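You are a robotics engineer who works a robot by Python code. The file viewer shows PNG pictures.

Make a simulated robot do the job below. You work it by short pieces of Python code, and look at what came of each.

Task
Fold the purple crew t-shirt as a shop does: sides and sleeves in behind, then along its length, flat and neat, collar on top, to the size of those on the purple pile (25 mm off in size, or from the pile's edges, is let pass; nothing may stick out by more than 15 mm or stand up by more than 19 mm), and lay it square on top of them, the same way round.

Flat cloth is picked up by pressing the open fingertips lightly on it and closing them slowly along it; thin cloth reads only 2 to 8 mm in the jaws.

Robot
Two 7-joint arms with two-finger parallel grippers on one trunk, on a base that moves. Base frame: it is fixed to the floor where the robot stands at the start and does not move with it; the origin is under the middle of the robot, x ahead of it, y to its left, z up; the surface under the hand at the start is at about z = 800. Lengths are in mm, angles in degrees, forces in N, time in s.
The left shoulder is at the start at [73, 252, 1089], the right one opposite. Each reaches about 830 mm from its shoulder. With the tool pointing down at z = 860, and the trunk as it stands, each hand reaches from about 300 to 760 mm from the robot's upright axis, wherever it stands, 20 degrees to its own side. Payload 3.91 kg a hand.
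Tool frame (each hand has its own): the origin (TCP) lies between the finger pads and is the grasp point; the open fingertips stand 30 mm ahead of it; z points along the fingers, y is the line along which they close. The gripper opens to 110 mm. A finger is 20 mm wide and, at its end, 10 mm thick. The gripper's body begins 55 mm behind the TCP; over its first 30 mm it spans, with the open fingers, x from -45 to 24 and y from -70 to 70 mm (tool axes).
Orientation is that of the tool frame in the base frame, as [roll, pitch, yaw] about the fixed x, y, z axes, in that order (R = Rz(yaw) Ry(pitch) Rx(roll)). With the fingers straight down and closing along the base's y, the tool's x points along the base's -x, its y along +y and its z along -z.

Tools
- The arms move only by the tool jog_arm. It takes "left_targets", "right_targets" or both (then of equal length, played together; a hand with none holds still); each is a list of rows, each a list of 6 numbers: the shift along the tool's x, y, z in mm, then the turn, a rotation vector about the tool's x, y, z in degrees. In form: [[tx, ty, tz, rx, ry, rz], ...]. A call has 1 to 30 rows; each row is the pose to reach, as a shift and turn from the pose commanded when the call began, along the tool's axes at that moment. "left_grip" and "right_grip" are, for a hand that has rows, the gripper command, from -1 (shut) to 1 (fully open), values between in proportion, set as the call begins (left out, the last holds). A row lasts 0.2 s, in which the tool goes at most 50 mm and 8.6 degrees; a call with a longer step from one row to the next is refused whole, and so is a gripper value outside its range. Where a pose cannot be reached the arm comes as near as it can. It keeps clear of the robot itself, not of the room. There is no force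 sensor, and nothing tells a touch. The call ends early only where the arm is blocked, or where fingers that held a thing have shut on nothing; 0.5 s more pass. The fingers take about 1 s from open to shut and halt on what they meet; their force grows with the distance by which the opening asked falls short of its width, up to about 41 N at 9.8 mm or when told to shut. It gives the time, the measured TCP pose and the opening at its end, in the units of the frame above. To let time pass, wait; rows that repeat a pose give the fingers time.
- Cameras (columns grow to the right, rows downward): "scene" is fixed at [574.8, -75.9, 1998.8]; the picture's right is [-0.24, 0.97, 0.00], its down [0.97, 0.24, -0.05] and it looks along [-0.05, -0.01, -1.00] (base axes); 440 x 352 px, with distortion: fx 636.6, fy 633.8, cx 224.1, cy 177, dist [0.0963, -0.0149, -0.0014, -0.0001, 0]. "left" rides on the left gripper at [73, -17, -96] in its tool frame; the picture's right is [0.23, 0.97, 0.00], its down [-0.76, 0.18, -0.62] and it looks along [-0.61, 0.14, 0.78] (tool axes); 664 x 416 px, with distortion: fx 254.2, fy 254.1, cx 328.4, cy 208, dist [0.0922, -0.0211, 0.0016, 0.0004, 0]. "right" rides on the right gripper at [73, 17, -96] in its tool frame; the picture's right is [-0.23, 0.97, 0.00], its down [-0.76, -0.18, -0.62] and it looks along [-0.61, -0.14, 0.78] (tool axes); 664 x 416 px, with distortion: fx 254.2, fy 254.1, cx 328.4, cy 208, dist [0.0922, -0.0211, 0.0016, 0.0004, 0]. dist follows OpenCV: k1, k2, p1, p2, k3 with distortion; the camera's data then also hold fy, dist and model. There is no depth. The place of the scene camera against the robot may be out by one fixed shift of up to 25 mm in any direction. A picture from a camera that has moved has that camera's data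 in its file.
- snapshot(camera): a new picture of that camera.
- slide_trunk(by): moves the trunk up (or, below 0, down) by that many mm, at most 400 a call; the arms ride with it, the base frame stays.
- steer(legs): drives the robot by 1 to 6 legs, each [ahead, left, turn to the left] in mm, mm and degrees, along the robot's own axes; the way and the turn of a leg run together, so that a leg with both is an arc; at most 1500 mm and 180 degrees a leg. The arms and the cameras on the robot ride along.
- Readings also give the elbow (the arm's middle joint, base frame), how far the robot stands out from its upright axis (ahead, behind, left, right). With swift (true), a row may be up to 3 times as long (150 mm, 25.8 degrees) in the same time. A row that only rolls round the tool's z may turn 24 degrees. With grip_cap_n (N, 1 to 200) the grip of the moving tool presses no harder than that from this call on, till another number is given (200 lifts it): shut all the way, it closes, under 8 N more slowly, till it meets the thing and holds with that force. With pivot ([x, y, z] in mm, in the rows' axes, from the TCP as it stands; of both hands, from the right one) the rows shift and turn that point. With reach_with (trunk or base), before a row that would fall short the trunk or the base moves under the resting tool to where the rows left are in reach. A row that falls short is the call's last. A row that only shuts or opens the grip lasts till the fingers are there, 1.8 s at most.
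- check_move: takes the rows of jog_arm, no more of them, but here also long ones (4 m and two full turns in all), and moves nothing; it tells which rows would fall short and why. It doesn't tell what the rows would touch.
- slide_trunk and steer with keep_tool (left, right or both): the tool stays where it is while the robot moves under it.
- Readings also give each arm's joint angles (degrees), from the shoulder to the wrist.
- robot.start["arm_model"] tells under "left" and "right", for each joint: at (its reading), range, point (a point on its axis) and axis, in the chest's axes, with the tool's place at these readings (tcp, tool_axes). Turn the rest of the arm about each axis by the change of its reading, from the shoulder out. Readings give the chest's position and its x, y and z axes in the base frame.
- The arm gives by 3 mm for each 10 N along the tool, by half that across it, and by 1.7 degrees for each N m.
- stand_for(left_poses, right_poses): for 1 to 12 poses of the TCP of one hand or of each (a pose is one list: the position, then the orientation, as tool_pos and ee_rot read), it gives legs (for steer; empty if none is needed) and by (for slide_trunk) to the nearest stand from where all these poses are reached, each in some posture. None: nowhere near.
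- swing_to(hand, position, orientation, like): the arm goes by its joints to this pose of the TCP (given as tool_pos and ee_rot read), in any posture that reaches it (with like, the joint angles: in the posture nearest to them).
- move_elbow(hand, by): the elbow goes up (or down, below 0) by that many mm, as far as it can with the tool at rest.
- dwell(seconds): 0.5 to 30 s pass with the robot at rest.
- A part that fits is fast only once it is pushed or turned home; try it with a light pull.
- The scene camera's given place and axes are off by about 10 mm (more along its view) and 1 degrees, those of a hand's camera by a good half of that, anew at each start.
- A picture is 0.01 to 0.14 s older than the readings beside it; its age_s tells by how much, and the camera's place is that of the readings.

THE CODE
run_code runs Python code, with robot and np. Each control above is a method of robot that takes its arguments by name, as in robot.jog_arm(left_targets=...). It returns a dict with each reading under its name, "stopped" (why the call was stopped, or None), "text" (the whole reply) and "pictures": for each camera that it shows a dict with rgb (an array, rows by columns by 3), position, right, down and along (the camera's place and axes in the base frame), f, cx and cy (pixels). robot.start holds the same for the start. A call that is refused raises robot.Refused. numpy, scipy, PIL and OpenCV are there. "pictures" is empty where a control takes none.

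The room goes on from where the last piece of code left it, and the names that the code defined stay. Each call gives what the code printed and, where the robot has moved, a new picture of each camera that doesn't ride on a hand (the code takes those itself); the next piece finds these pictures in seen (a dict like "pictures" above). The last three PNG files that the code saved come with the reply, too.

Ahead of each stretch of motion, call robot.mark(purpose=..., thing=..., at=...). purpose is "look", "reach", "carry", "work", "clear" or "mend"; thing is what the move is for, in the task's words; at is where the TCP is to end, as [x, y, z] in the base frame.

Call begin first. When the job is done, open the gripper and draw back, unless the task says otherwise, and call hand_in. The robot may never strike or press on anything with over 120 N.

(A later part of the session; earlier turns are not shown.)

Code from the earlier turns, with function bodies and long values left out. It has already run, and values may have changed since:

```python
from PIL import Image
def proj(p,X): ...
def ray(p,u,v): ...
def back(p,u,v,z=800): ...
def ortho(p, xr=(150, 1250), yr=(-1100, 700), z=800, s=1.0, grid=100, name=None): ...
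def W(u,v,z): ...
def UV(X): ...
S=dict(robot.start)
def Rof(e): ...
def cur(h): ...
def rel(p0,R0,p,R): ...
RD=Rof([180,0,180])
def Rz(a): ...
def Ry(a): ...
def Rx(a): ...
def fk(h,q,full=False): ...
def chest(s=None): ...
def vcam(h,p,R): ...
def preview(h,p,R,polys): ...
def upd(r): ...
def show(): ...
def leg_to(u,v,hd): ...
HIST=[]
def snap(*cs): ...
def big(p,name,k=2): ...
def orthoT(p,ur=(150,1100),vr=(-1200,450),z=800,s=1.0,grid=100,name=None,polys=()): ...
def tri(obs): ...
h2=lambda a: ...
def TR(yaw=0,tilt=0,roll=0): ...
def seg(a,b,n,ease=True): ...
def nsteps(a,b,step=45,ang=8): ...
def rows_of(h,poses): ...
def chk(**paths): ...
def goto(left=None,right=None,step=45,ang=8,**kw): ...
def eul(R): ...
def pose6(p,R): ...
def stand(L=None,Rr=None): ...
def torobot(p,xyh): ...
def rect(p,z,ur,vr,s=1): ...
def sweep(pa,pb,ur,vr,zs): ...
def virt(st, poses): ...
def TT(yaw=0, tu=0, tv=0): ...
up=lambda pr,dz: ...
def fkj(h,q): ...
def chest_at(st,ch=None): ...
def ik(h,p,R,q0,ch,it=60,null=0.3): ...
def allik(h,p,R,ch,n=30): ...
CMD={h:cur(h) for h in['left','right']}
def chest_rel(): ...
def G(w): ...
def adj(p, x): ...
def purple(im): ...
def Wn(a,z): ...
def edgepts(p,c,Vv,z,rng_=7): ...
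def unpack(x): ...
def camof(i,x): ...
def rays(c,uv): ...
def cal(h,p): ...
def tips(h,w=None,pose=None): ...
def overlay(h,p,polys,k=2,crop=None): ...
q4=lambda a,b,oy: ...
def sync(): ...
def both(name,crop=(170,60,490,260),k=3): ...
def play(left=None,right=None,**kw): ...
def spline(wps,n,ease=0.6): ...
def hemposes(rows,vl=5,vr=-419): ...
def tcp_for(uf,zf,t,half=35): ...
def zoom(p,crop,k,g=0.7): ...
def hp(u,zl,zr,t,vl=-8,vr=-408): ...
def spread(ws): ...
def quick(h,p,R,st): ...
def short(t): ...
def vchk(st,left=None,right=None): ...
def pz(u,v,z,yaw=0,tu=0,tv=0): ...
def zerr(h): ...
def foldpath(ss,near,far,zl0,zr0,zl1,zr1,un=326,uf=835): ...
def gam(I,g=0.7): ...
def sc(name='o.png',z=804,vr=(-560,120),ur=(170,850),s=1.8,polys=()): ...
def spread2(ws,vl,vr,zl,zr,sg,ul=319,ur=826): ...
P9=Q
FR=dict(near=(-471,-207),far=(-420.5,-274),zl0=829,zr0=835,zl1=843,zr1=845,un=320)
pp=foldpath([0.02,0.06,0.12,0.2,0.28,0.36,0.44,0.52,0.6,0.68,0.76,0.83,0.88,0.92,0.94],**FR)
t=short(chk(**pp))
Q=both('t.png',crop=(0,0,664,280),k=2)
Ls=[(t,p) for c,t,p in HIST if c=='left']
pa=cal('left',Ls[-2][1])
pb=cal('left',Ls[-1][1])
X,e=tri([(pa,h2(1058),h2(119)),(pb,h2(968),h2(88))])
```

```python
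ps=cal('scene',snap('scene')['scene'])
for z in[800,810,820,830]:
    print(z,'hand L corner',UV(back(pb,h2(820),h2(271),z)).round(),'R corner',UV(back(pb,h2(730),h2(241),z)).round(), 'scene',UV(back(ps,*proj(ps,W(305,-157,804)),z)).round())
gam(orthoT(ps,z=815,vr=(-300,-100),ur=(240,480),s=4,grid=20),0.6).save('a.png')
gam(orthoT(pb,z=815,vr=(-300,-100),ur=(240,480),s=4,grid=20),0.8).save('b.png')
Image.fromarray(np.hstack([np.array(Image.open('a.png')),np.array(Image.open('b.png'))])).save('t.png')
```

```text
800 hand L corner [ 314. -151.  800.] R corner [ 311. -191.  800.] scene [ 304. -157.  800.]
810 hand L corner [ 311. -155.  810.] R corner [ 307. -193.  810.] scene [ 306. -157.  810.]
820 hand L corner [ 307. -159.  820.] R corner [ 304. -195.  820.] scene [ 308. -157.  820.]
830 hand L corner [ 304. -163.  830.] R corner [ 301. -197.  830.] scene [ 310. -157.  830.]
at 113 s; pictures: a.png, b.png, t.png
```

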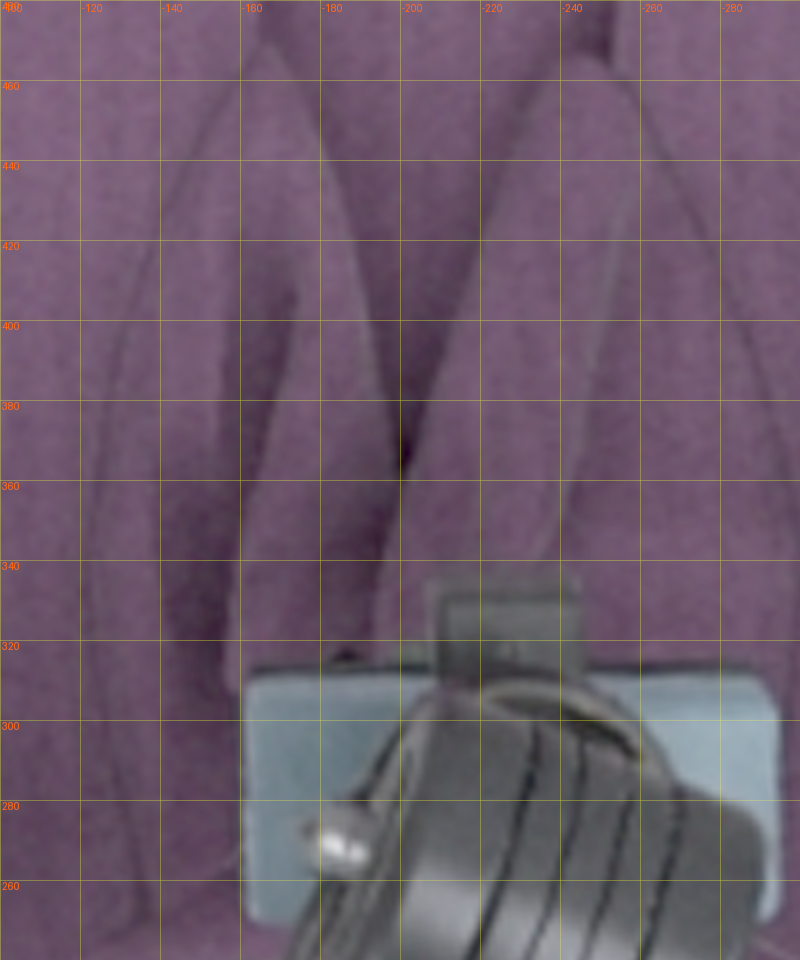

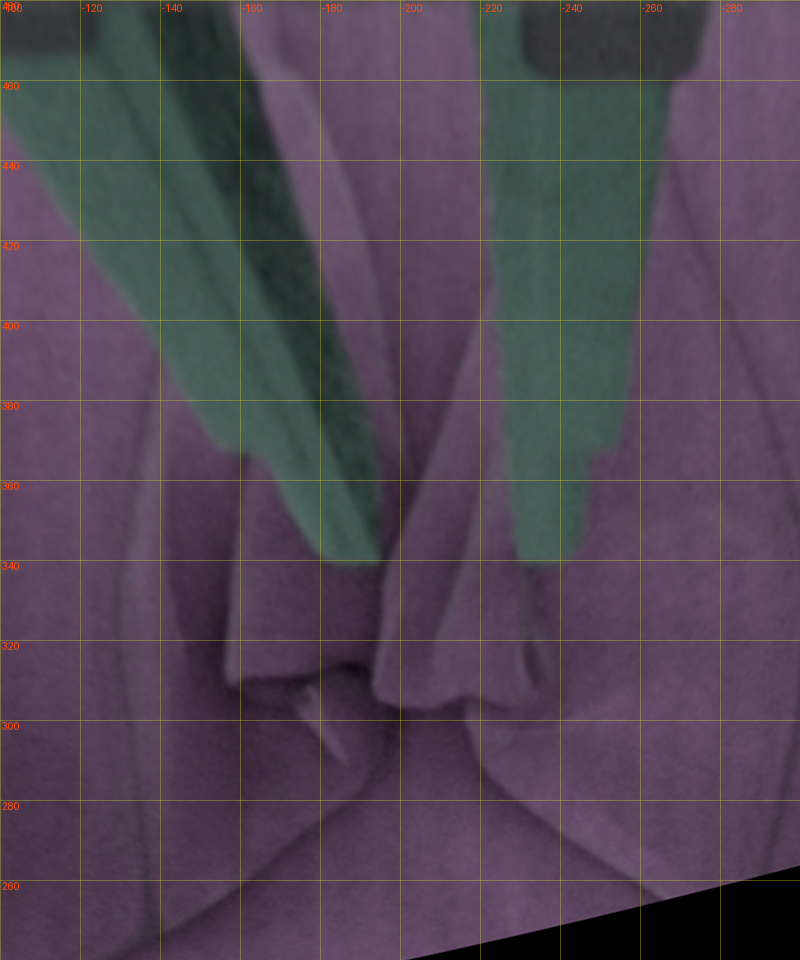

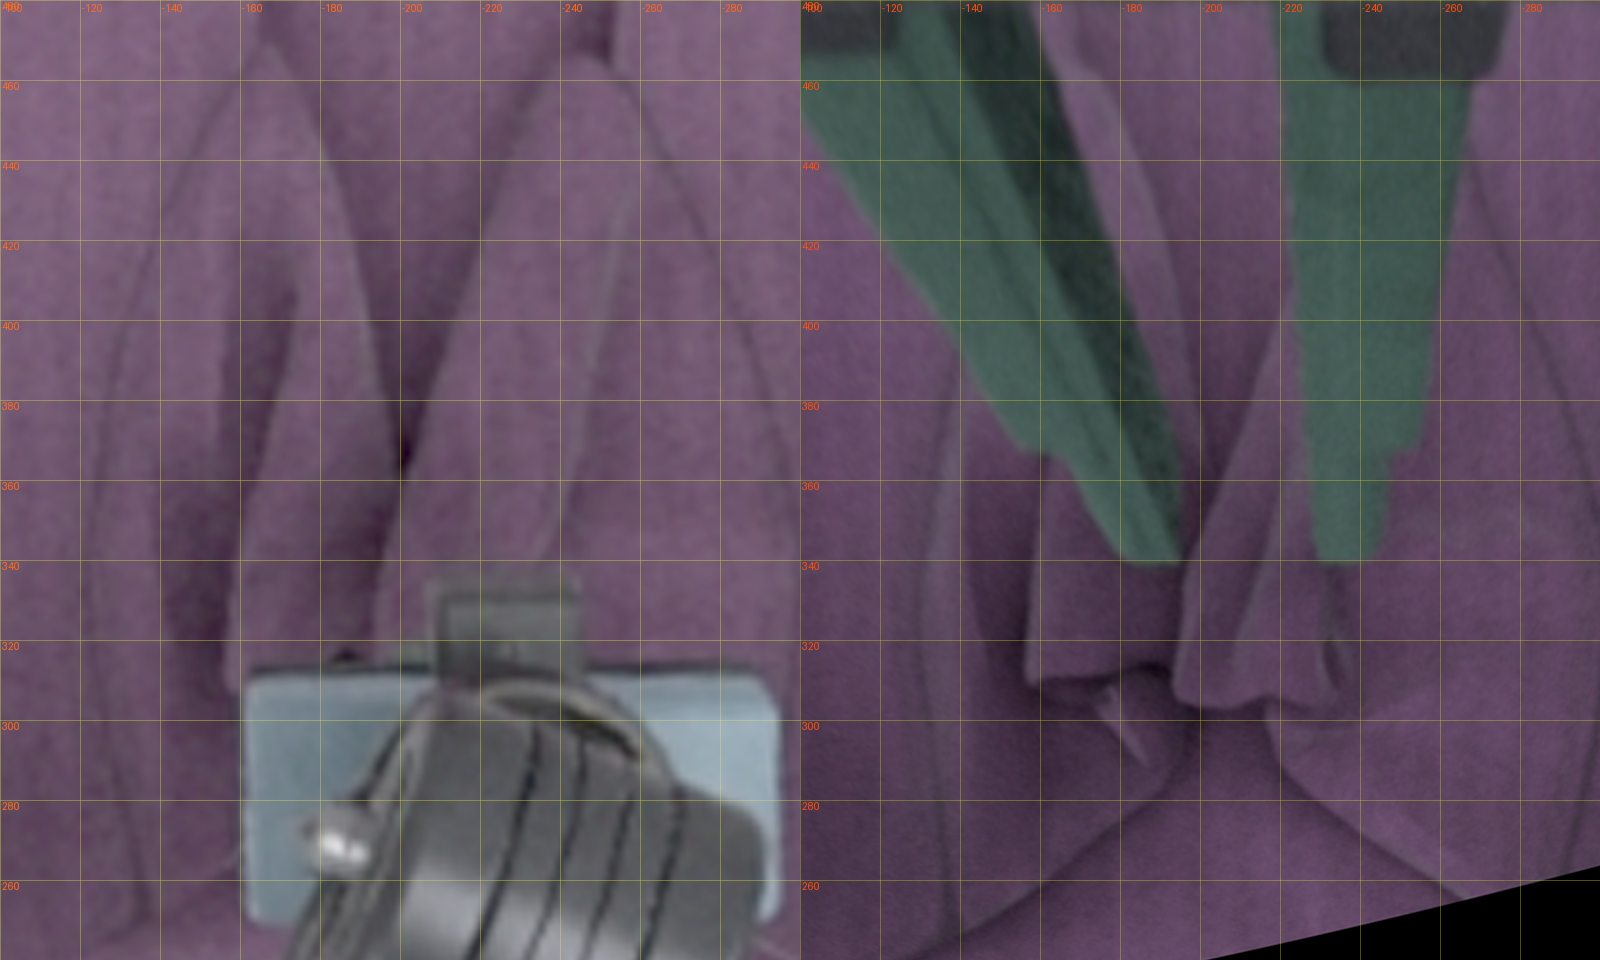

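```python
def st_now():
    x,y,a=S['robot x, y, heading']; q=UV([x,y,0]); return (q[0],q[1],a-9.7)
def hemR(side,yaw=0,lean=0,tu=0):
    # side +1 left hand, -1 right hand; camera outboard; lean puts the wrist outboard
    return Rz(9.7+side*yaw)*Ry(-tu)*Rx(-side*lean)*Rz(-side*90)*RD
print(UV(hemR(1,10,20).apply([0,0,-190])),UV(hemR(-1,10,20).apply([0,0,-190])))
stH=(207,-209,0)
for yaw,lean in[(0,0),(0,20),(10,20),(15,20)]:
    print(yaw,lean,[round(quick(h,W(860,-209+s*100,832+(8 if s<0 else 0)),hemR(s,yaw,lean),stH)[0]) for h,s in[('left',1),('right',-1)]],
      vchk(stH,left=[(W(820,-109,900),hemR(1,yaw,lean)),(W(860,-109,829),hemR(1,yaw,lean))],right=[(W(820,-309,908),hemR(-1,yaw,lean)),(W(860,-309,837),hemR(-1,yaw,lean))]))
```

```text
[-11.28432318  63.99657688 178.54159795] [-11.28432318 -63.99657688 178.54159795]
0 0 [648, 645] left: row 2 (row 2: the arm is stretched; short by 11.0 mm and 0.0 degrees | right: row 2 (row 2: the arm is stretched; short by 5.0 mm and 0.0 degrees
0 20 [639, 636] ok
10 20 [629, 626] ok
15 20 [624, 620] ok
at 113 s; pictures: scene
```

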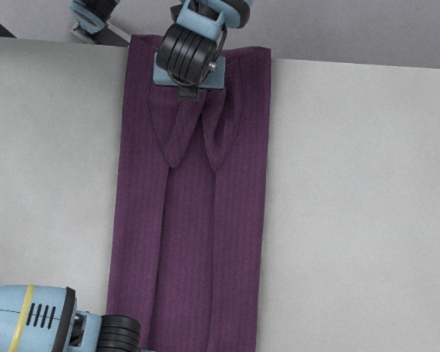

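```python
def tostance(st,pose):
    return virt(st,[pose])[0]
L=tostance(stH,(W(835,-109,910),hemR(1,8,20))); R_=tostance(stH,(W(835,-309,918),hemR(-1,8,20)))
print(UV(L[0]),UV(R_[0]))
n=max(nsteps(CMD['left'],L),nsteps(CMD['right'],R_))
pp=dict(left=seg(CMD['left'],L,n),right=seg(CMD['right'],R_,n)); t=short(chk(**pp)); print(t)
robot.mark(purpose='reach',thing='hem of the t-shirt',at=list(W(860,-109,832)))
if t=='ok':
    r=play(**pp,left_grip=G(44),right_grip=G(44))
    Pa=snap('left','right','scene')
    r=upd(robot.steer(legs=[leg_to(205,-209,9.7)])); sync(); show()
    Q=both('t.png',crop=(0,0,664,280),k=2); P12=Q
    a=orthoT(cal('left',Q['left']),z=804,vr=(-260,-40),ur=(740,920),s=3,grid=20); b=orthoT(cal('right',Q['right']),z=812,vr=(-380,-160),ur=(740,920),s=3,grid=20)
    gam(np.hstack([a,b])).save('o.png')
```

```text
[364.12560678 -29.52893448 910.        ] [ 532.99119188 -136.69429348  918.        ]
ok
left at [364.1 -30.3 909.6] err [-0.  -0.8 -0.4] 0.2 w 43.5
right at [ 532.8 -136.4  917.9] err [-0.2  0.3 -0.1] 0.2 w 43.5
t 119.7 base [231.1, -173.7, 10.7] uv [ 199. -210.] chest [257.0, -166.1, 1201.7] [0.921, 0.1774, -0.3468] out [690.0, 280.0, 400.0, 410.0]
left uvz [824.5 -98.8 909.7] [-179.8, 20.0, 108.8] w 43.5 q [93.2, 17.6, -75.8, 57.0, 86.1, -74.4, -46.7]
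right uvz [ 828.1 -299.2  917.6] [179.9, 20.1, -87.5] w 43.5 q [95.9, 19.7, -80.3, 58.9, 90.4, -72.7, -45.9]
at 120 s; pictures: scene, t.png, o.png
```

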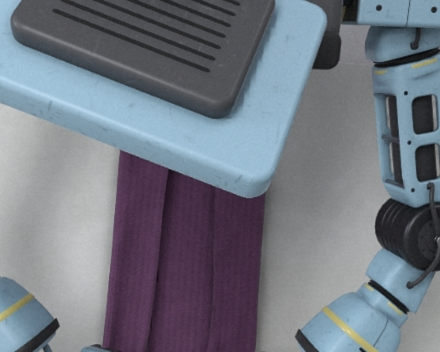

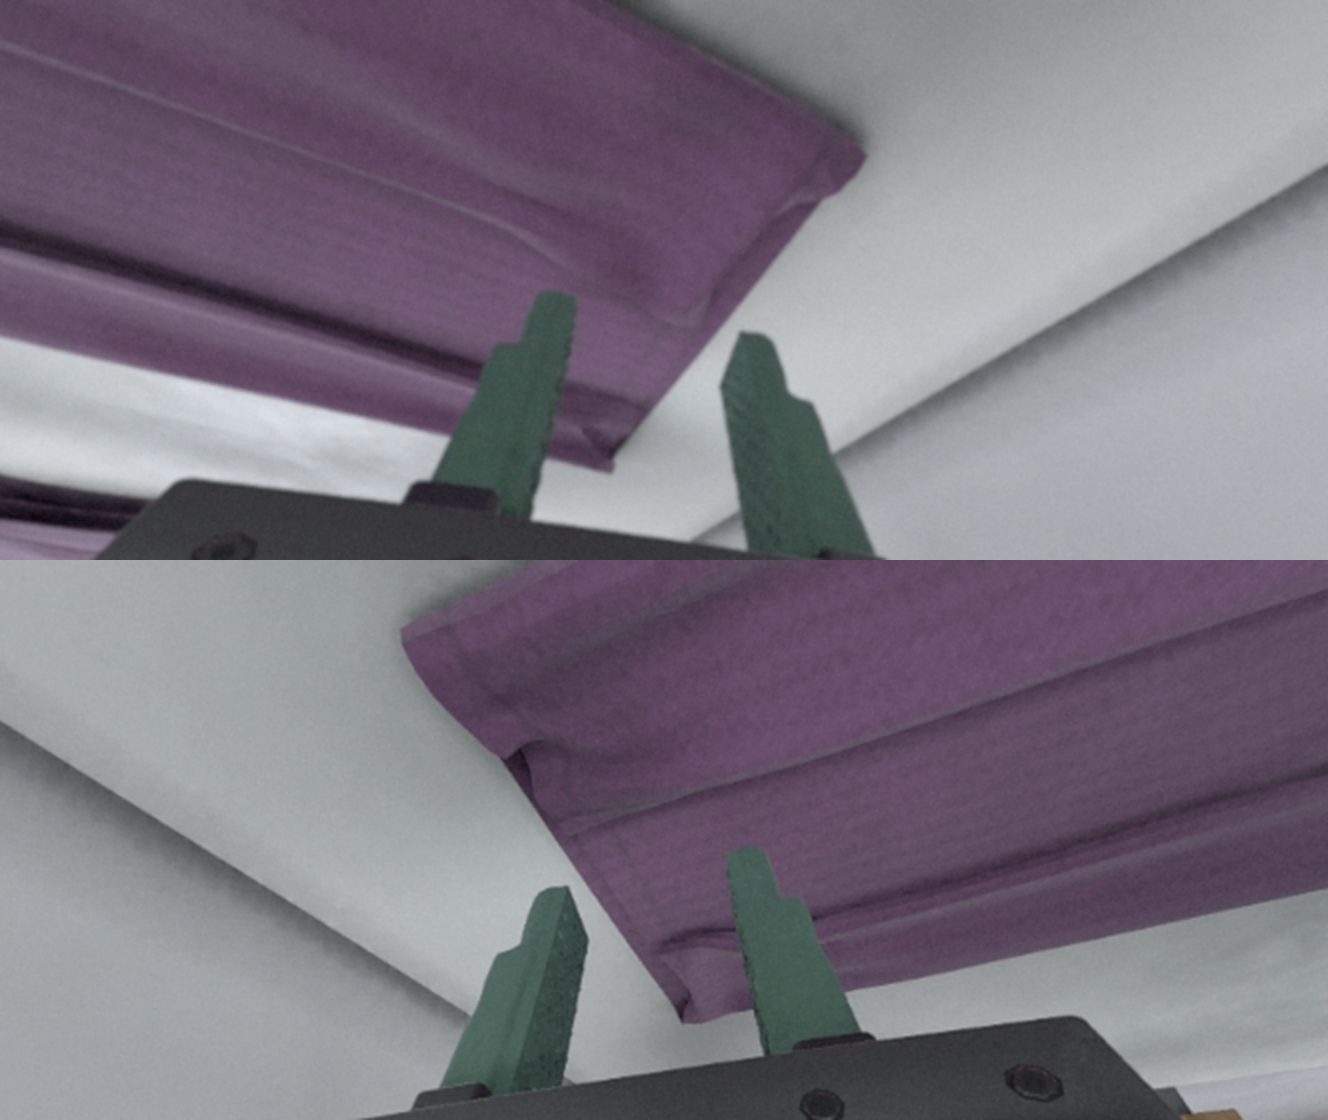

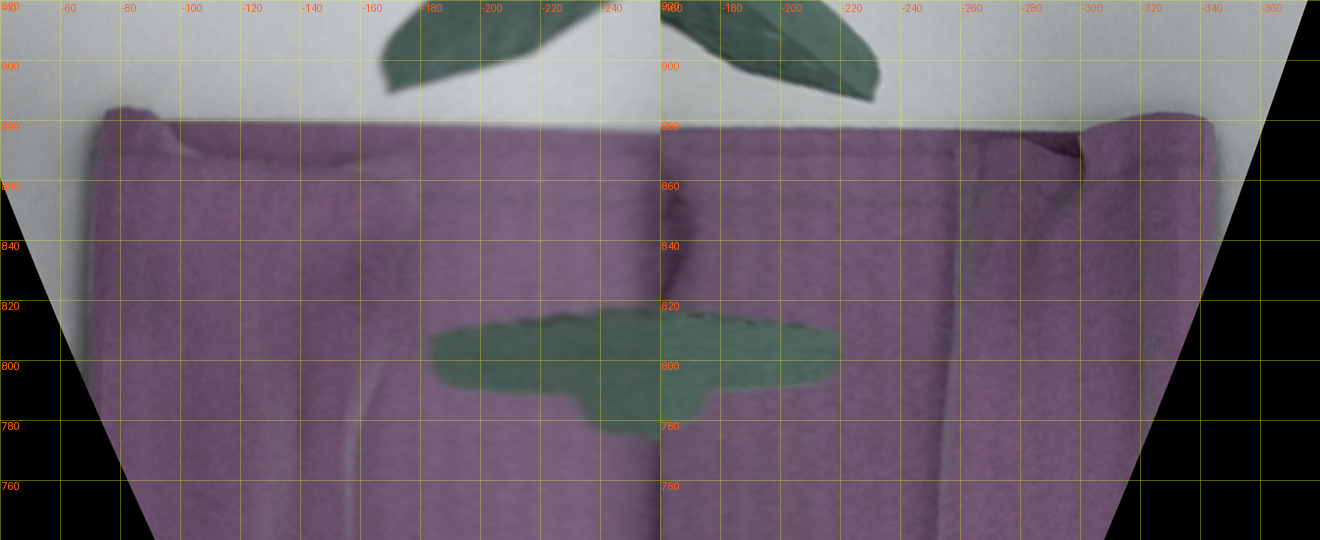

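```python
YW=11
def hl(u,v,z,yaw=YW,lean=20,tu=0): return (W(u,v,z),hemR(1,yaw,lean,tu))
def hr(u,v,z,yaw=YW,lean=20,tu=0): return (W(u,v,z),hemR(-1,yaw,lean,tu))
zl,zr=830,838
L=seg(CMD['left'],hl(859,-105,848),3)+[hl(859,-105,837),hl(859,-105,zl)]
R_=seg(CMD['right'],hr(857,-312,856),3)+[hr(857,-312,845),hr(857,-312,zr)]
t=short(chk(left=L,right=R_)); print(t)
if t=='ok':
    r=play(left=L,right=R_)
    Q=both('t.png',crop=(170,60,490,260),k=3)
```

```text
ok
left at [ 858.1 -105.2  832.3] err [-0.9 -0.2  2.3] 0.4 w 43.5
right at [ 856.9 -311.9  841. ] err [-0.1  0.1  3. ] 0.1 w 43.5
at 121 s; pictures: scene, t.png
```

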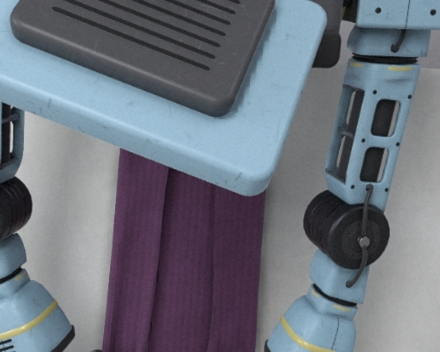

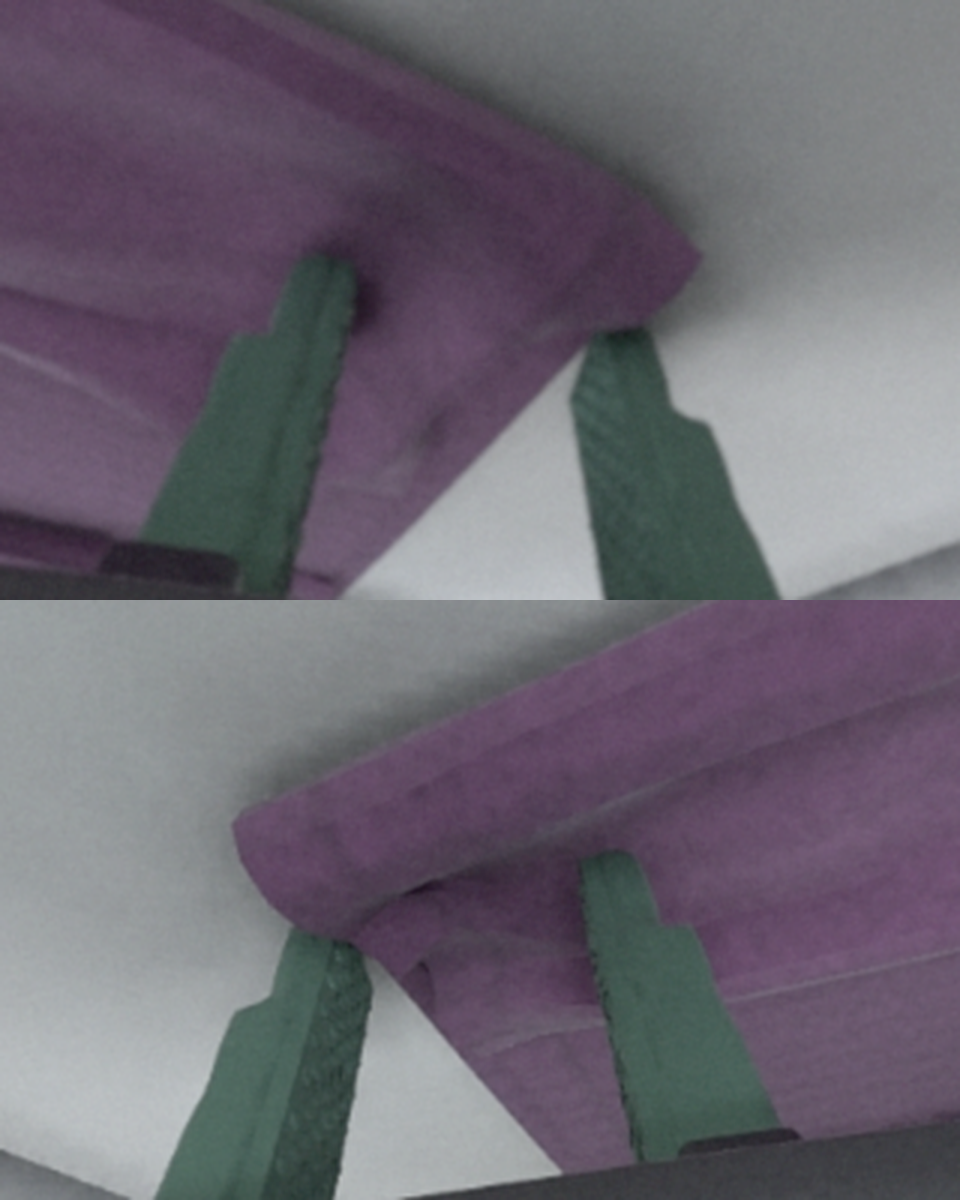

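```python
robot.mark(purpose='work',thing='pinch the hem of the t-shirt',at=list(W(840,-109,zl)))
zl=829.5
for w in[32,21,10,0]:
    d=(44-max(w,5))/2
    r=play(left=[hl(859-0.98*d,-105-0.19*d,zl)],right=[hr(857-0.98*d,-312+0.19*d,zr)],left_grip=G(w),right_grip=G(w))
Q=both('t.png',crop=(170,60,490,260),k=3)
```

```text
left at [ 853.2 -106.7  832. ] err [ 0.1 -0.5  2.5] 0.3 w 31.6
right at [ 851.3 -311.4  841.2] err [ 0.2 -0.5  3.2] 0.4 w 30.3
left at [ 848.2 -107.5  831.9] err [ 0.5 -0.3  2.4] 0.5 w 21.4
right at [ 846.1 -310.2  841.3] err [ 0.4 -0.4  3.3] 0.2 w 20.1
left at [ 842.6 -108.9  832.1] err [ 0.3 -0.7  2.6] 0.2 w 8.5
right at [ 840.5 -309.   841.5] err [ 0.2 -0.3  3.5] 0.5 w 10.5
left at [ 841.  -109.3  832.2] err [ 1.1 -0.6  2.7] 0.4 w 4.1
right at [ 838.3 -308.5  841.6] err [ 0.4 -0.2  3.6] 0.5 w 4.4
at 124 s; pictures: scene, t.png
```

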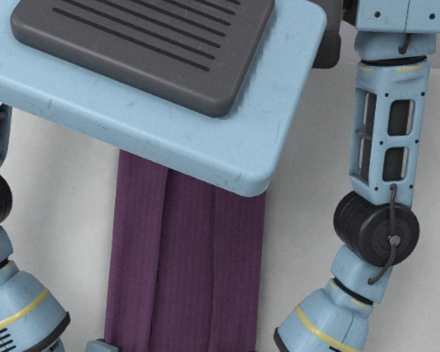

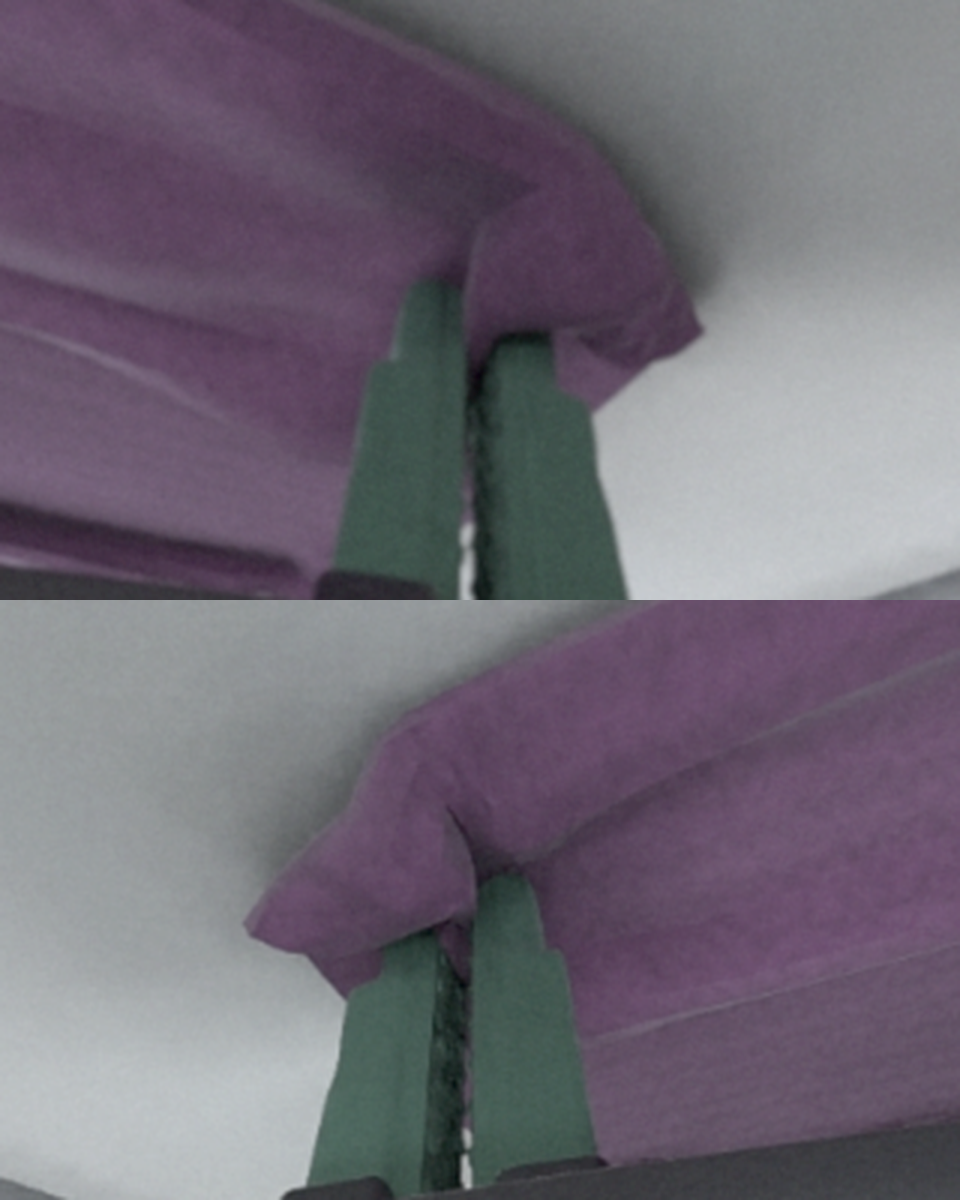

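```python
robot.mark(purpose='mend',thing='hem of the t-shirt, pinched by its flaps only',at=list(W(859,-105,zl)))
for w in[16,30,44]:
    d=(44-w)/2
    r=play(left=[hl(859-0.98*d,-105-0.19*d,zl)],right=[hr(857-0.98*d,-312+0.19*d,zr)],left_grip=G(w),right_grip=G(w))
Q=both('t.png',crop=(170,60,490,260),k=3)
```

```text
left at [ 844.8 -108.6  832.1] err [-0.5 -0.9  2.6] 0.2 w 16.0
right at [ 843.3 -309.8  841.4] err [-0.  -0.5  3.4] 0.4 w 15.3
left at [ 851.2 -107.2  831.9] err [-0.9 -0.8  2.4] 0.3 w 30.3
right at [ 849.5 -311.   841. ] err [-0.6 -0.3  3. ] 0.4 w 29.6
left at [ 858.4 -106.   832. ] err [-0.6 -1.   2.5] 0.1 w 44.2
right at [ 856.5 -312.2  840.9] err [-0.5 -0.2  2.9] 0.3 w 43.9
at 127 s; pictures: scene, t.png
```

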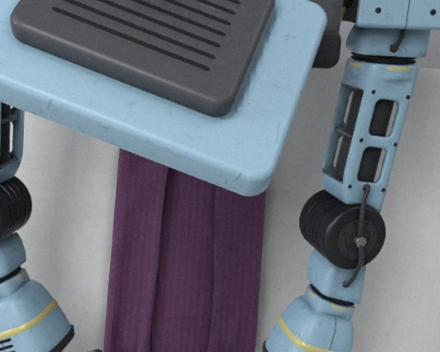

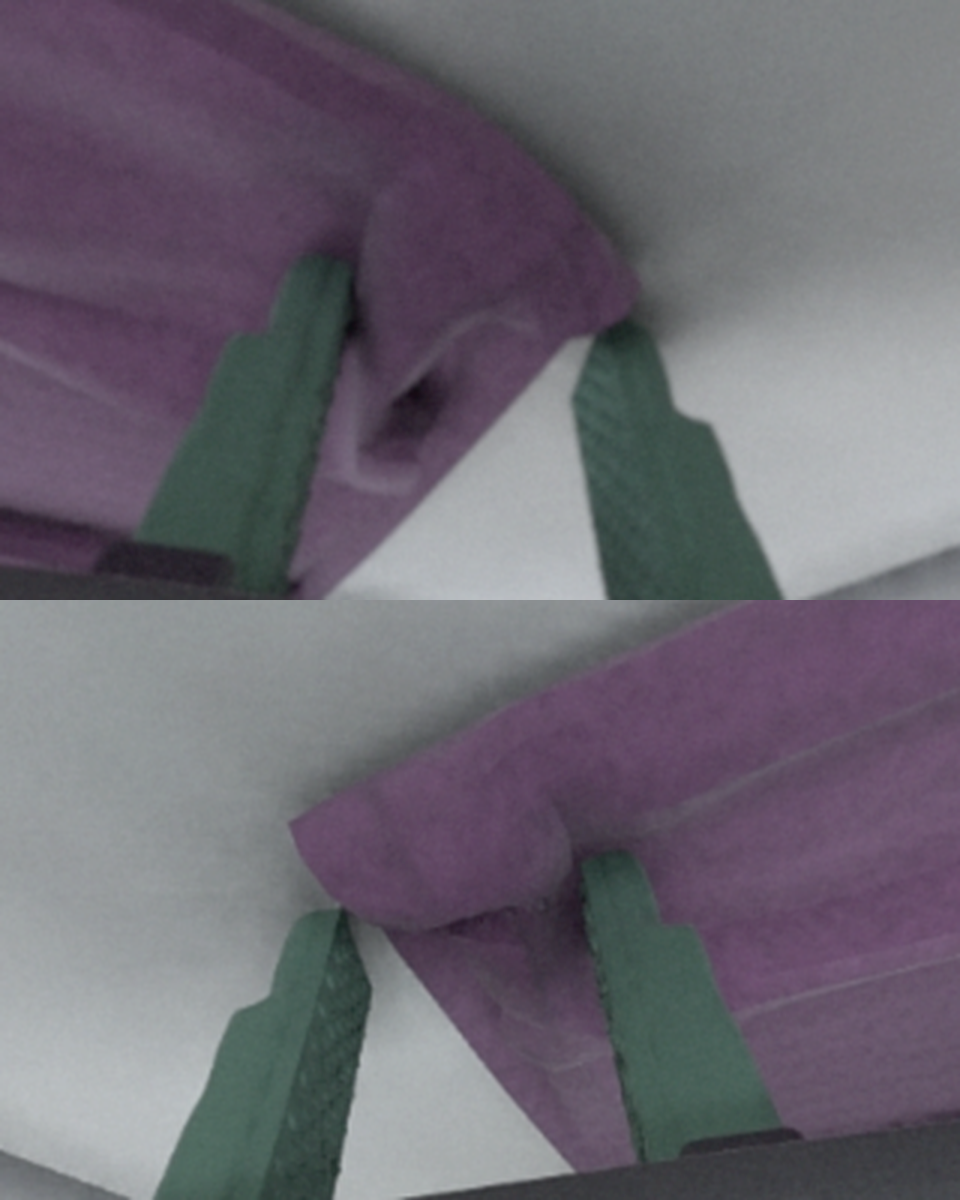

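```python
def hemR(side,yaw=0,lean=0,tu=0):
    return Rz(9.7+side*yaw)*Ry(-tu)*Rx(-side*lean)*Rz(-side*90)*RD
for yaw,lean in[(11,20),(14,20),(14,23),(17,23)]:
    L=[hl(850,-104,850,yaw,lean,-5),hl(851,-104,830,yaw,lean,-5),hl(836,-108,830,yaw,lean,-10)]; R_=[hr(849,-313,858,yaw,lean,-5),hr(849,-313,838,yaw,lean,-5),hr(834,-309,838,yaw,lean,-10)]
    print(yaw,lean,round(quick('left',*L[1],st_now())[0]),round(quick('right',*R_[1],st_now())[0]),short(chk(left=L,right=R_)))
    print([UV(np.mean(t[:2],0)).round(1) for t in tips('left',38,L[1])],[UV(t[0]).round(1) for t in tips('left',38,L[1])])
print(S['left_joint angles'],S['right_joint angles'])
a=orthoT(cal('left',Q['left']),z=802,vr=(-200,-40),ur=(790,910),s=4,grid=20); b=orthoT(cal('right',Q['right']),z=810,vr=(-380,-220),ur=(790,910),s=4,grid=20)
gam(np.hstack([a,b])).save('o.png')
```

```text
11 20 645 632 left: row 2, 3 (row 2: the arm is stretched; short by 10.0 mm and 0.0 degrees
[array([ 869.1, -110.9,  800.3]), array([ 832. , -118.2,  803.6])] [array([ 867. , -101.8,  796.9]), array([ 829.9, -109. ,  800.2])]
14 20 642 629 left: row 3 (row 3: the arm is stretched; short by 14.0 mm and 5.0 degrees
[array([ 869.5, -110. ,  800.3]), array([ 832.7, -119.1,  803.6])] [array([ 866.9, -100.9,  796.9]), array([ 830.2, -110.1,  800.2])]
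14 23 640 627 ok
[array([ 869.9, -111.4,  800.8]), array([ 833.1, -120.5,  804.1])] [array([ 867.3, -102.5,  796.9]), array([ 830.6, -111.7,  800.3])]
17 23 636 623 ok
[array([ 870.2, -110.4,  800.8]), array([ 834. , -121.4,  804.1])] [array([ 867.2, -101.7,  796.9]), array([ 831. , -112.7,  800.3])]
[90.7, -0.8, -72.0, 17.8, 85.9, -68.2, -67.8] [90.1, 10.7, -77.5, 36.4, 88.7, -67.5, -57.3]
at 127 s; pictures: scene, o.png
```

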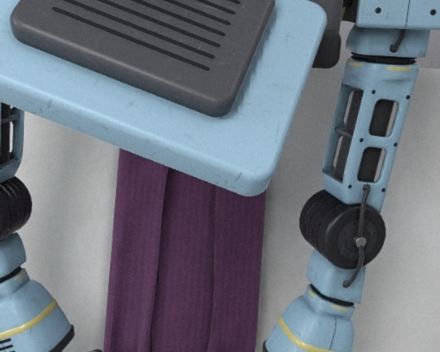

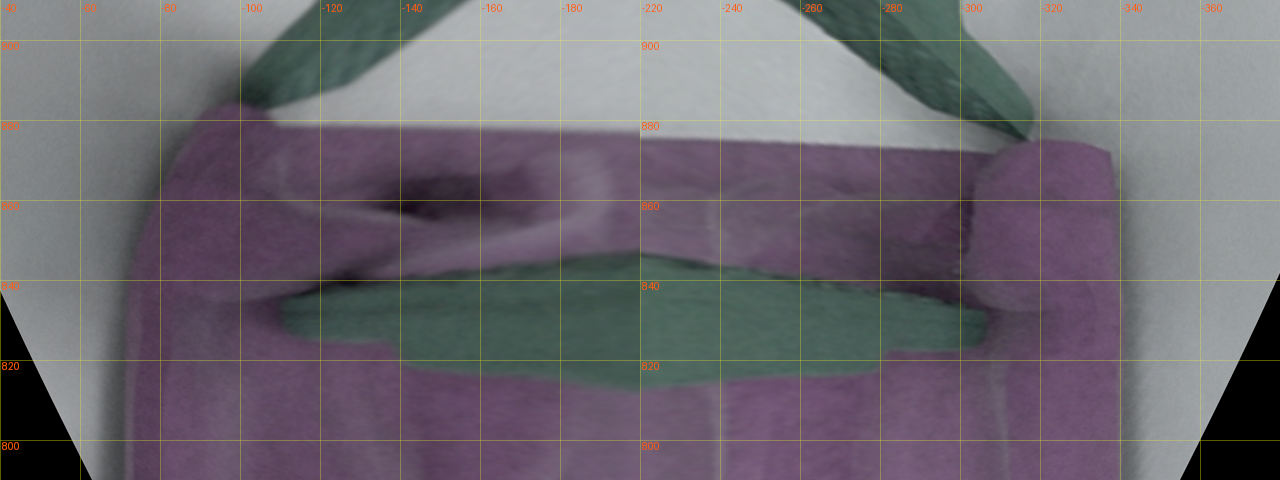

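```python
robot.mark(purpose='mend',thing='hem of the t-shirt, both layers',at=list(W(852,-110,830)))
r=play(left=[hl(858,-105,840),hl(850,-108,858,10,18,-1)],right=[hr(857,-312,848),hr(846,-309,866,10,18,-1)],left_grip=G(38),right_grip=G(38))
r=upd(robot.steer(legs=[leg_to(209,-209,9.4)],keep_tool='both')); sync(); show()
UL,VL,UR,VR=852.5,-110,846.5,-305
zl,zr=830.3,838.6
L=[hl(UL,VL,z,8,14,-5) for z in(848,838,zl)]; R_=[hr(UR,VR,z,8,14,-5) for z in(856,846,zr)]
print([UV(t[0]).round(1) for t in tips('left',38,L[-1])],[UV(t[0]).round(1) for t in tips('right',38,R_[-1])])
t=short(chk(left=L,right=R_)); print(t)
if t=='ok':
    r=play(left=L,right=R_)
Q=both('t.png',crop=(170,60,490,260),k=3)
```

```text
left at [ 850.2 -107.8  858. ] err [0.2 0.2 0. ] 0.2 w 38.1
right at [ 845.6 -309.6  866.5] err [-0.4 -0.6  0.5] 0.2 w 37.7
t 128.9 base [237.7, -171.6, 9.6] uv [ 205. -209.] chest [267.0, -164.2, 1201.7] [0.9249, 0.1559, -0.3468] out [700.0, 280.0, 360.0, 380.0]
left uvz [ 850.1 -108.8  858. ] [-179.1, 18.0, 109.7] w 38.1 q [90.7, 11.8, -76.9, 44.1, 85.1, -71.4, -52.0]
right uvz [ 846.2 -309.5  866.4] [179.0, 17.9, -90.8] w 37.7 q [92.9, 13.8, -81.7, 47.4, 89.2, -70.2, -49.8]
[array([ 868.2, -105.3,  797.2]), array([ 830.7, -110.6,  800.5])] [array([ 824.7, -304.4,  808.8]), array([ 862.2, -309.7,  805.5])]
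ok
left at [ 852.7 -110.5  832.1] err [ 0.2 -0.5  1.8] 0.4 w 38.1
right at [ 846.3 -305.3  840.4] err [-0.2 -0.3  1.8] 0.4 w 37.7
at 130 s; pictures: scene, t.png
```

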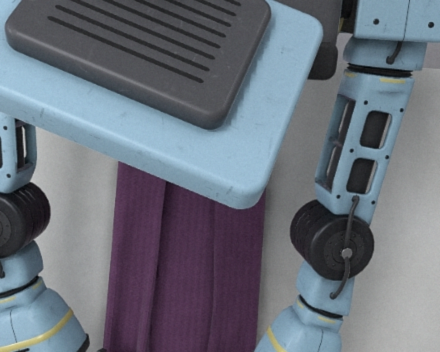

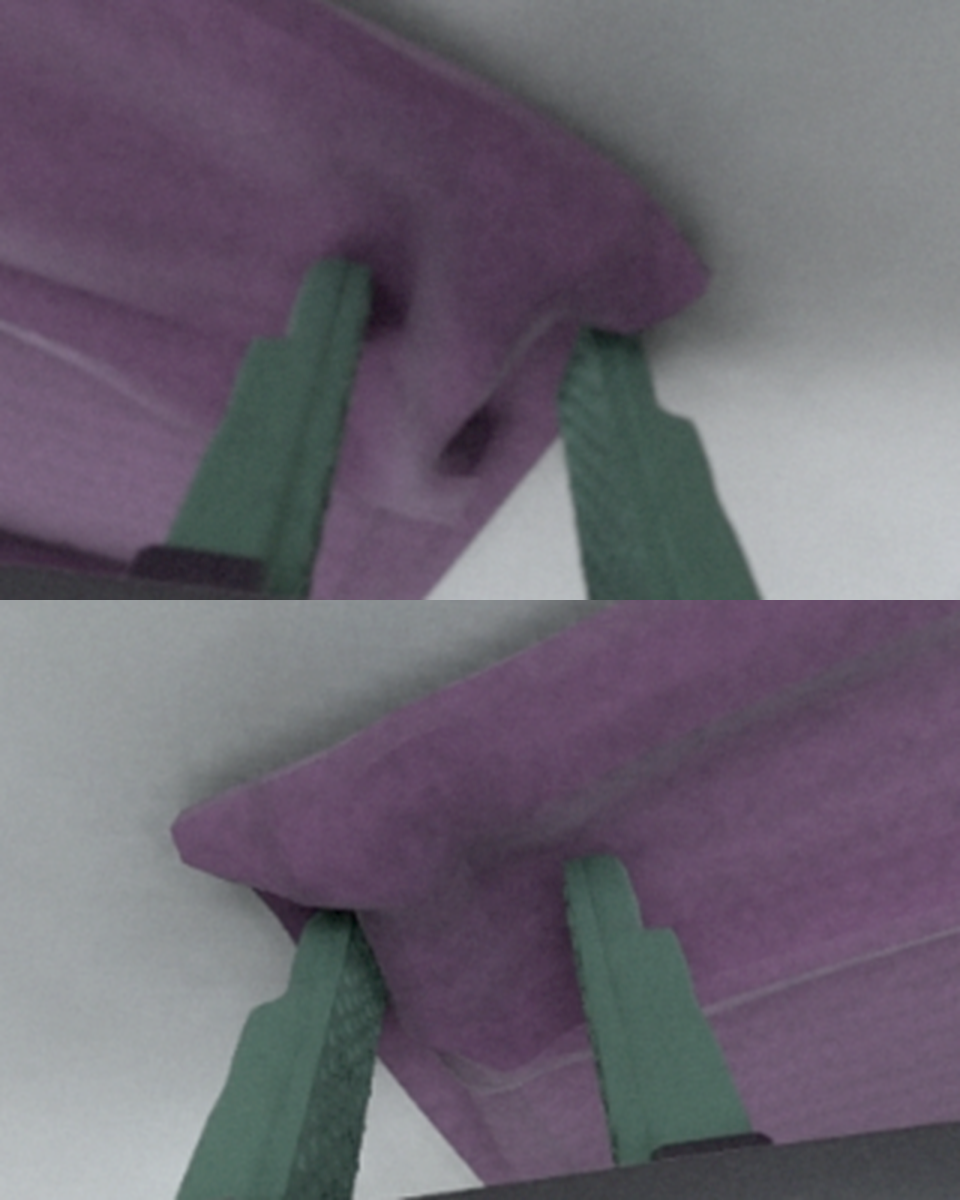

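```python
zl,zr=828.8,837.1
def close2(ws):
    for w in ws:
        d=(38-max(w,6))/2; t=np.interp(w,[0,12,24,38],[10,8.5,6.5,5]); du=30*(np.sin(np.radians(t))-np.sin(np.radians(5)))
        r=play(left=[hl(UL-0.99*d+du,VL-0.14*d,zl,8,14,-t)],right=[hr(UR-0.99*d+du,VR+0.14*d,zr,8,14,-t)],left_grip=G(w),right_grip=G(w))
close2([28,18])
Q=both('t.png',crop=(170,60,490,260),k=3)
```

```text
left at [ 848.9 -111.1  831.7] err [ 0.8 -0.4  2.9] 0.7 w 28.2
right at [ 842.8 -304.3  840. ] err [0.7 0.  2.9] 0.8 w 27.9
left at [ 845.1 -112.3  831.8] err [ 1.2 -0.9  3. ] 0.6 w 18.4
right at [ 838.6 -303.5  840. ] err [0.7 0.1 2.9] 0.5 w 18.0
at 132 s; pictures: scene, t.png
```

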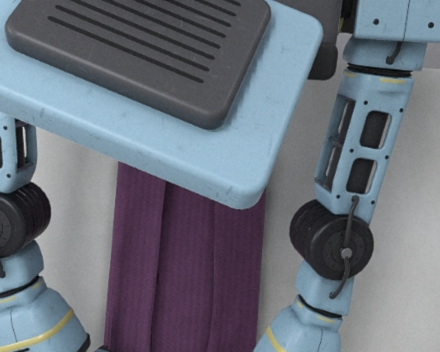

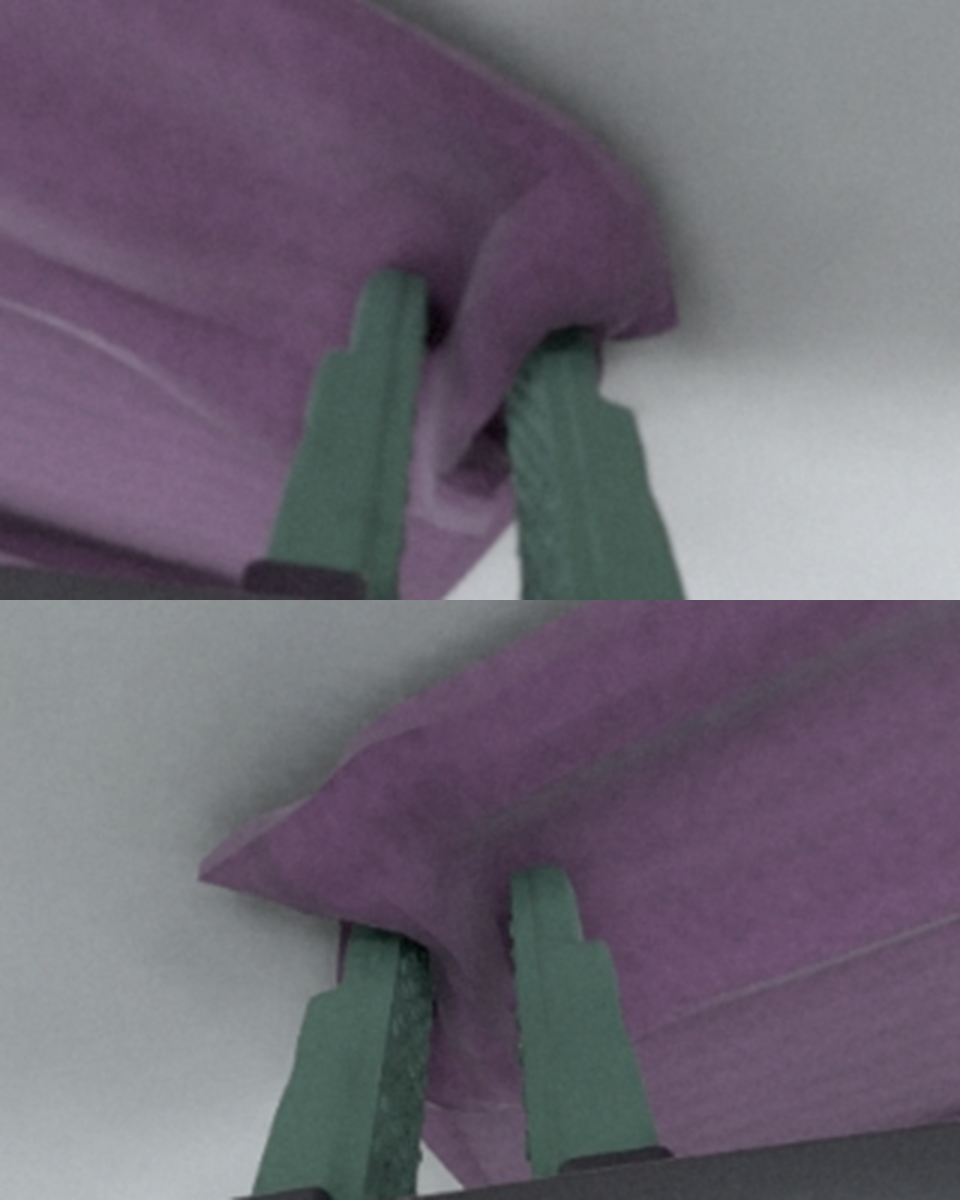

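```python
close2([9,0])
Q=both('t0.png',crop=(170,60,490,260),k=2)
print(UV(CMD['left'][0]),UV(CMD['right'][0]))
robot.mark(purpose='work',thing='fold the t-shirt along its length',at=list(W(256,-112,842)))
uL,vL,_=UV(CMD['left'][0]); uR,vR,_=UV(CMD['right'][0])
rows=spline([(0,0,-10,8),(-8,18,-9,7),(-40,58,-6,4),(-90,100,0,0)],6)
r=play(left=[hl(uL+a,vL,zl+b,y,14,t) for a,b,t,y in rows],right=[hr(uR+a,vR,zr+b,y,14,t) for a,b,t,y in rows])
Q=both('t.png',crop=(0,0,664,280),k=2)
```

```text
left at [ 840.9 -113.1  831.7] err [ 0.7 -1.1  2.9] 0.4 w 9.2
right at [ 834.6 -302.9  839.9] err [0.4 0.1 2.8] 0.5 w 8.5
left at [ 839.6 -113.1  831.6] err [ 0.3 -0.8  2.8] 1.0 w 4.8
right at [ 833.6 -302.8  839.7] err [ 0.3 -0.   2.6] 0.3 w 5.8
[ 839.25477305 -112.24        828.8       ] [ 833.25477305 -302.76        837.1       ]
left at [ 747.9 -112.   927.7] err [-1.3  0.2 -1.1] 1.0 w 4.4
right at [ 743.6 -303.5  937.3] err [ 0.3 -0.8  0.2] 0.3 w 5.8
at 136 s; pictures: scene, t0.png, t.png
```

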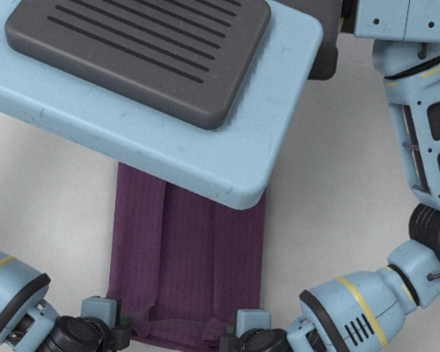

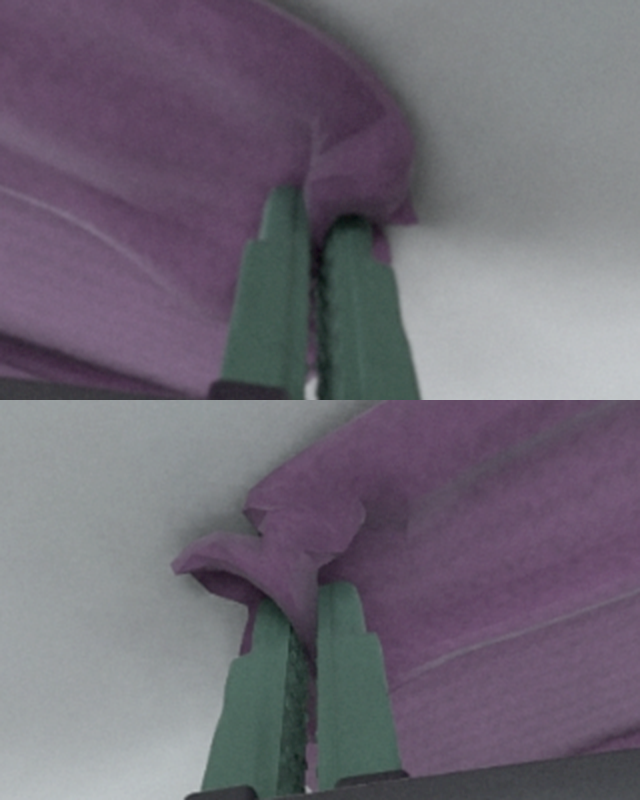

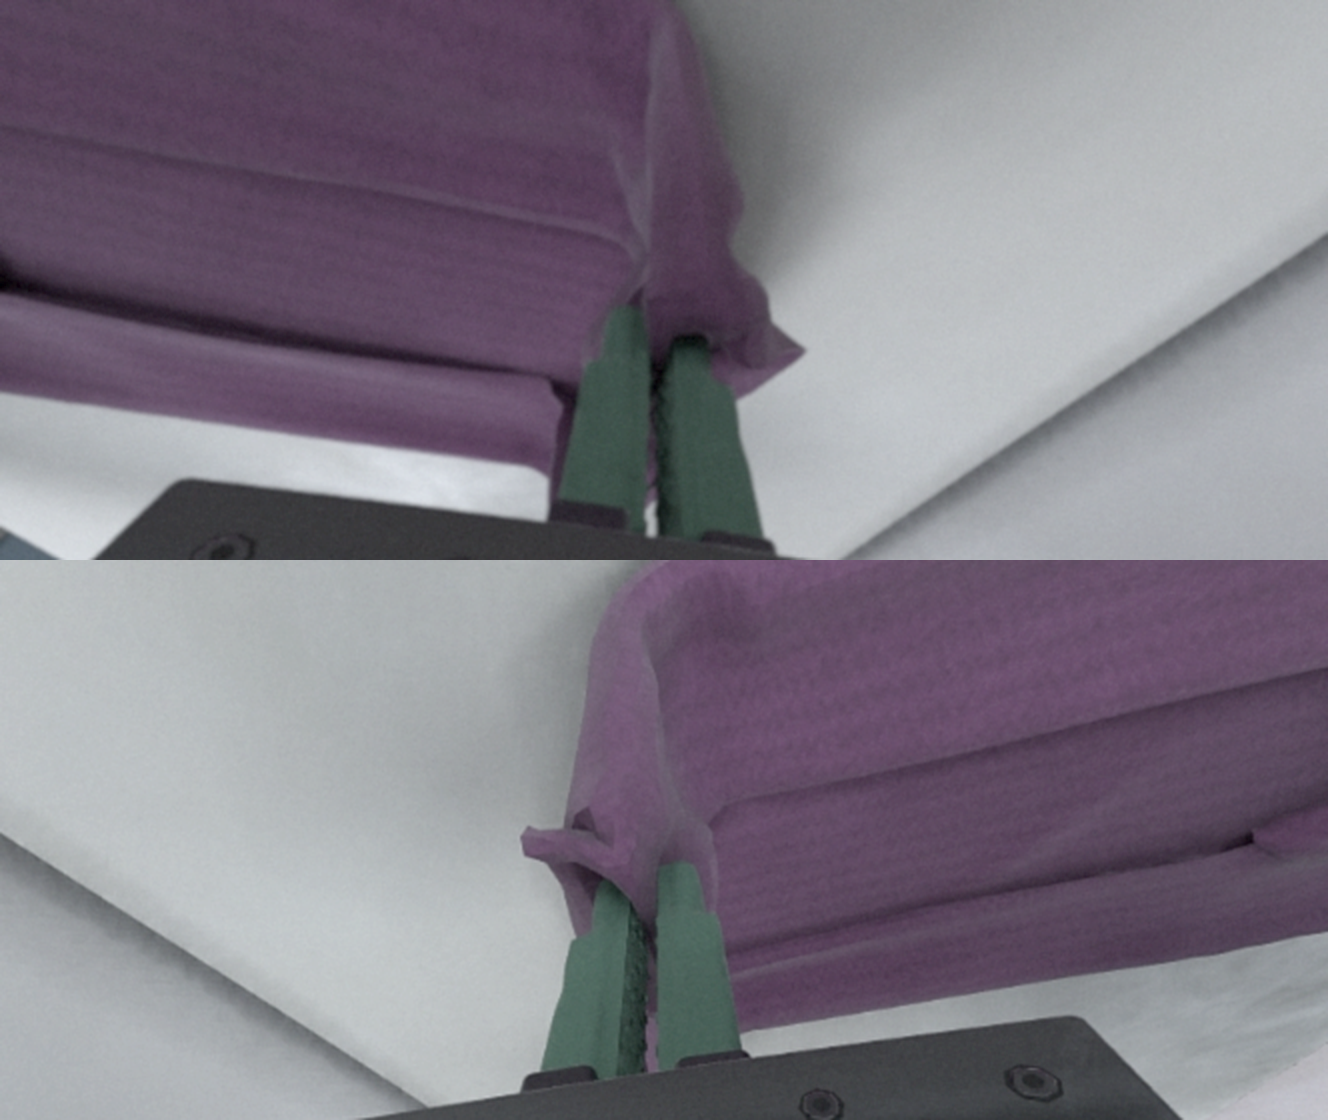

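```python
robot.mark(purpose='work',thing='fold the t-shirt along its length',at=list(W(262,-112,842)))
r=upd(robot.steer(legs=[leg_to(-160,-209,9.7)])); sync(); show()
Q=both('t.png',crop=(0,0,664,280),k=2)
sc(polys=[[(170,-70),(850,-70)],[(170,-347),(850,-347)]],vr=(-450,30),ur=(150,750),s=2);
```

```text
t 138.6 base [-125.0, -230.9, 10.1] uv [-162. -207.] chest [-97.0, -226.9, 1202.2] [0.9247, 0.1617, -0.3447] out [600.0, 280.0, 450.0, 460.0]
left uvz [ 377.9 -109.5  928. ] [179.1, 13.8, 100.1] w 4.4 q [92.0, 27.6, -77.3, 86.0, 80.6, -80.8, -33.9]
right uvz [ 374.9 -300.2  937.2] [179.8, 14.1, -80.2] w 5.8 q [96.5, 28.4, -82.4, 86.5, 85.8, -78.5, -33.3]
at 139 s; pictures: scene, t.png, o.png
```

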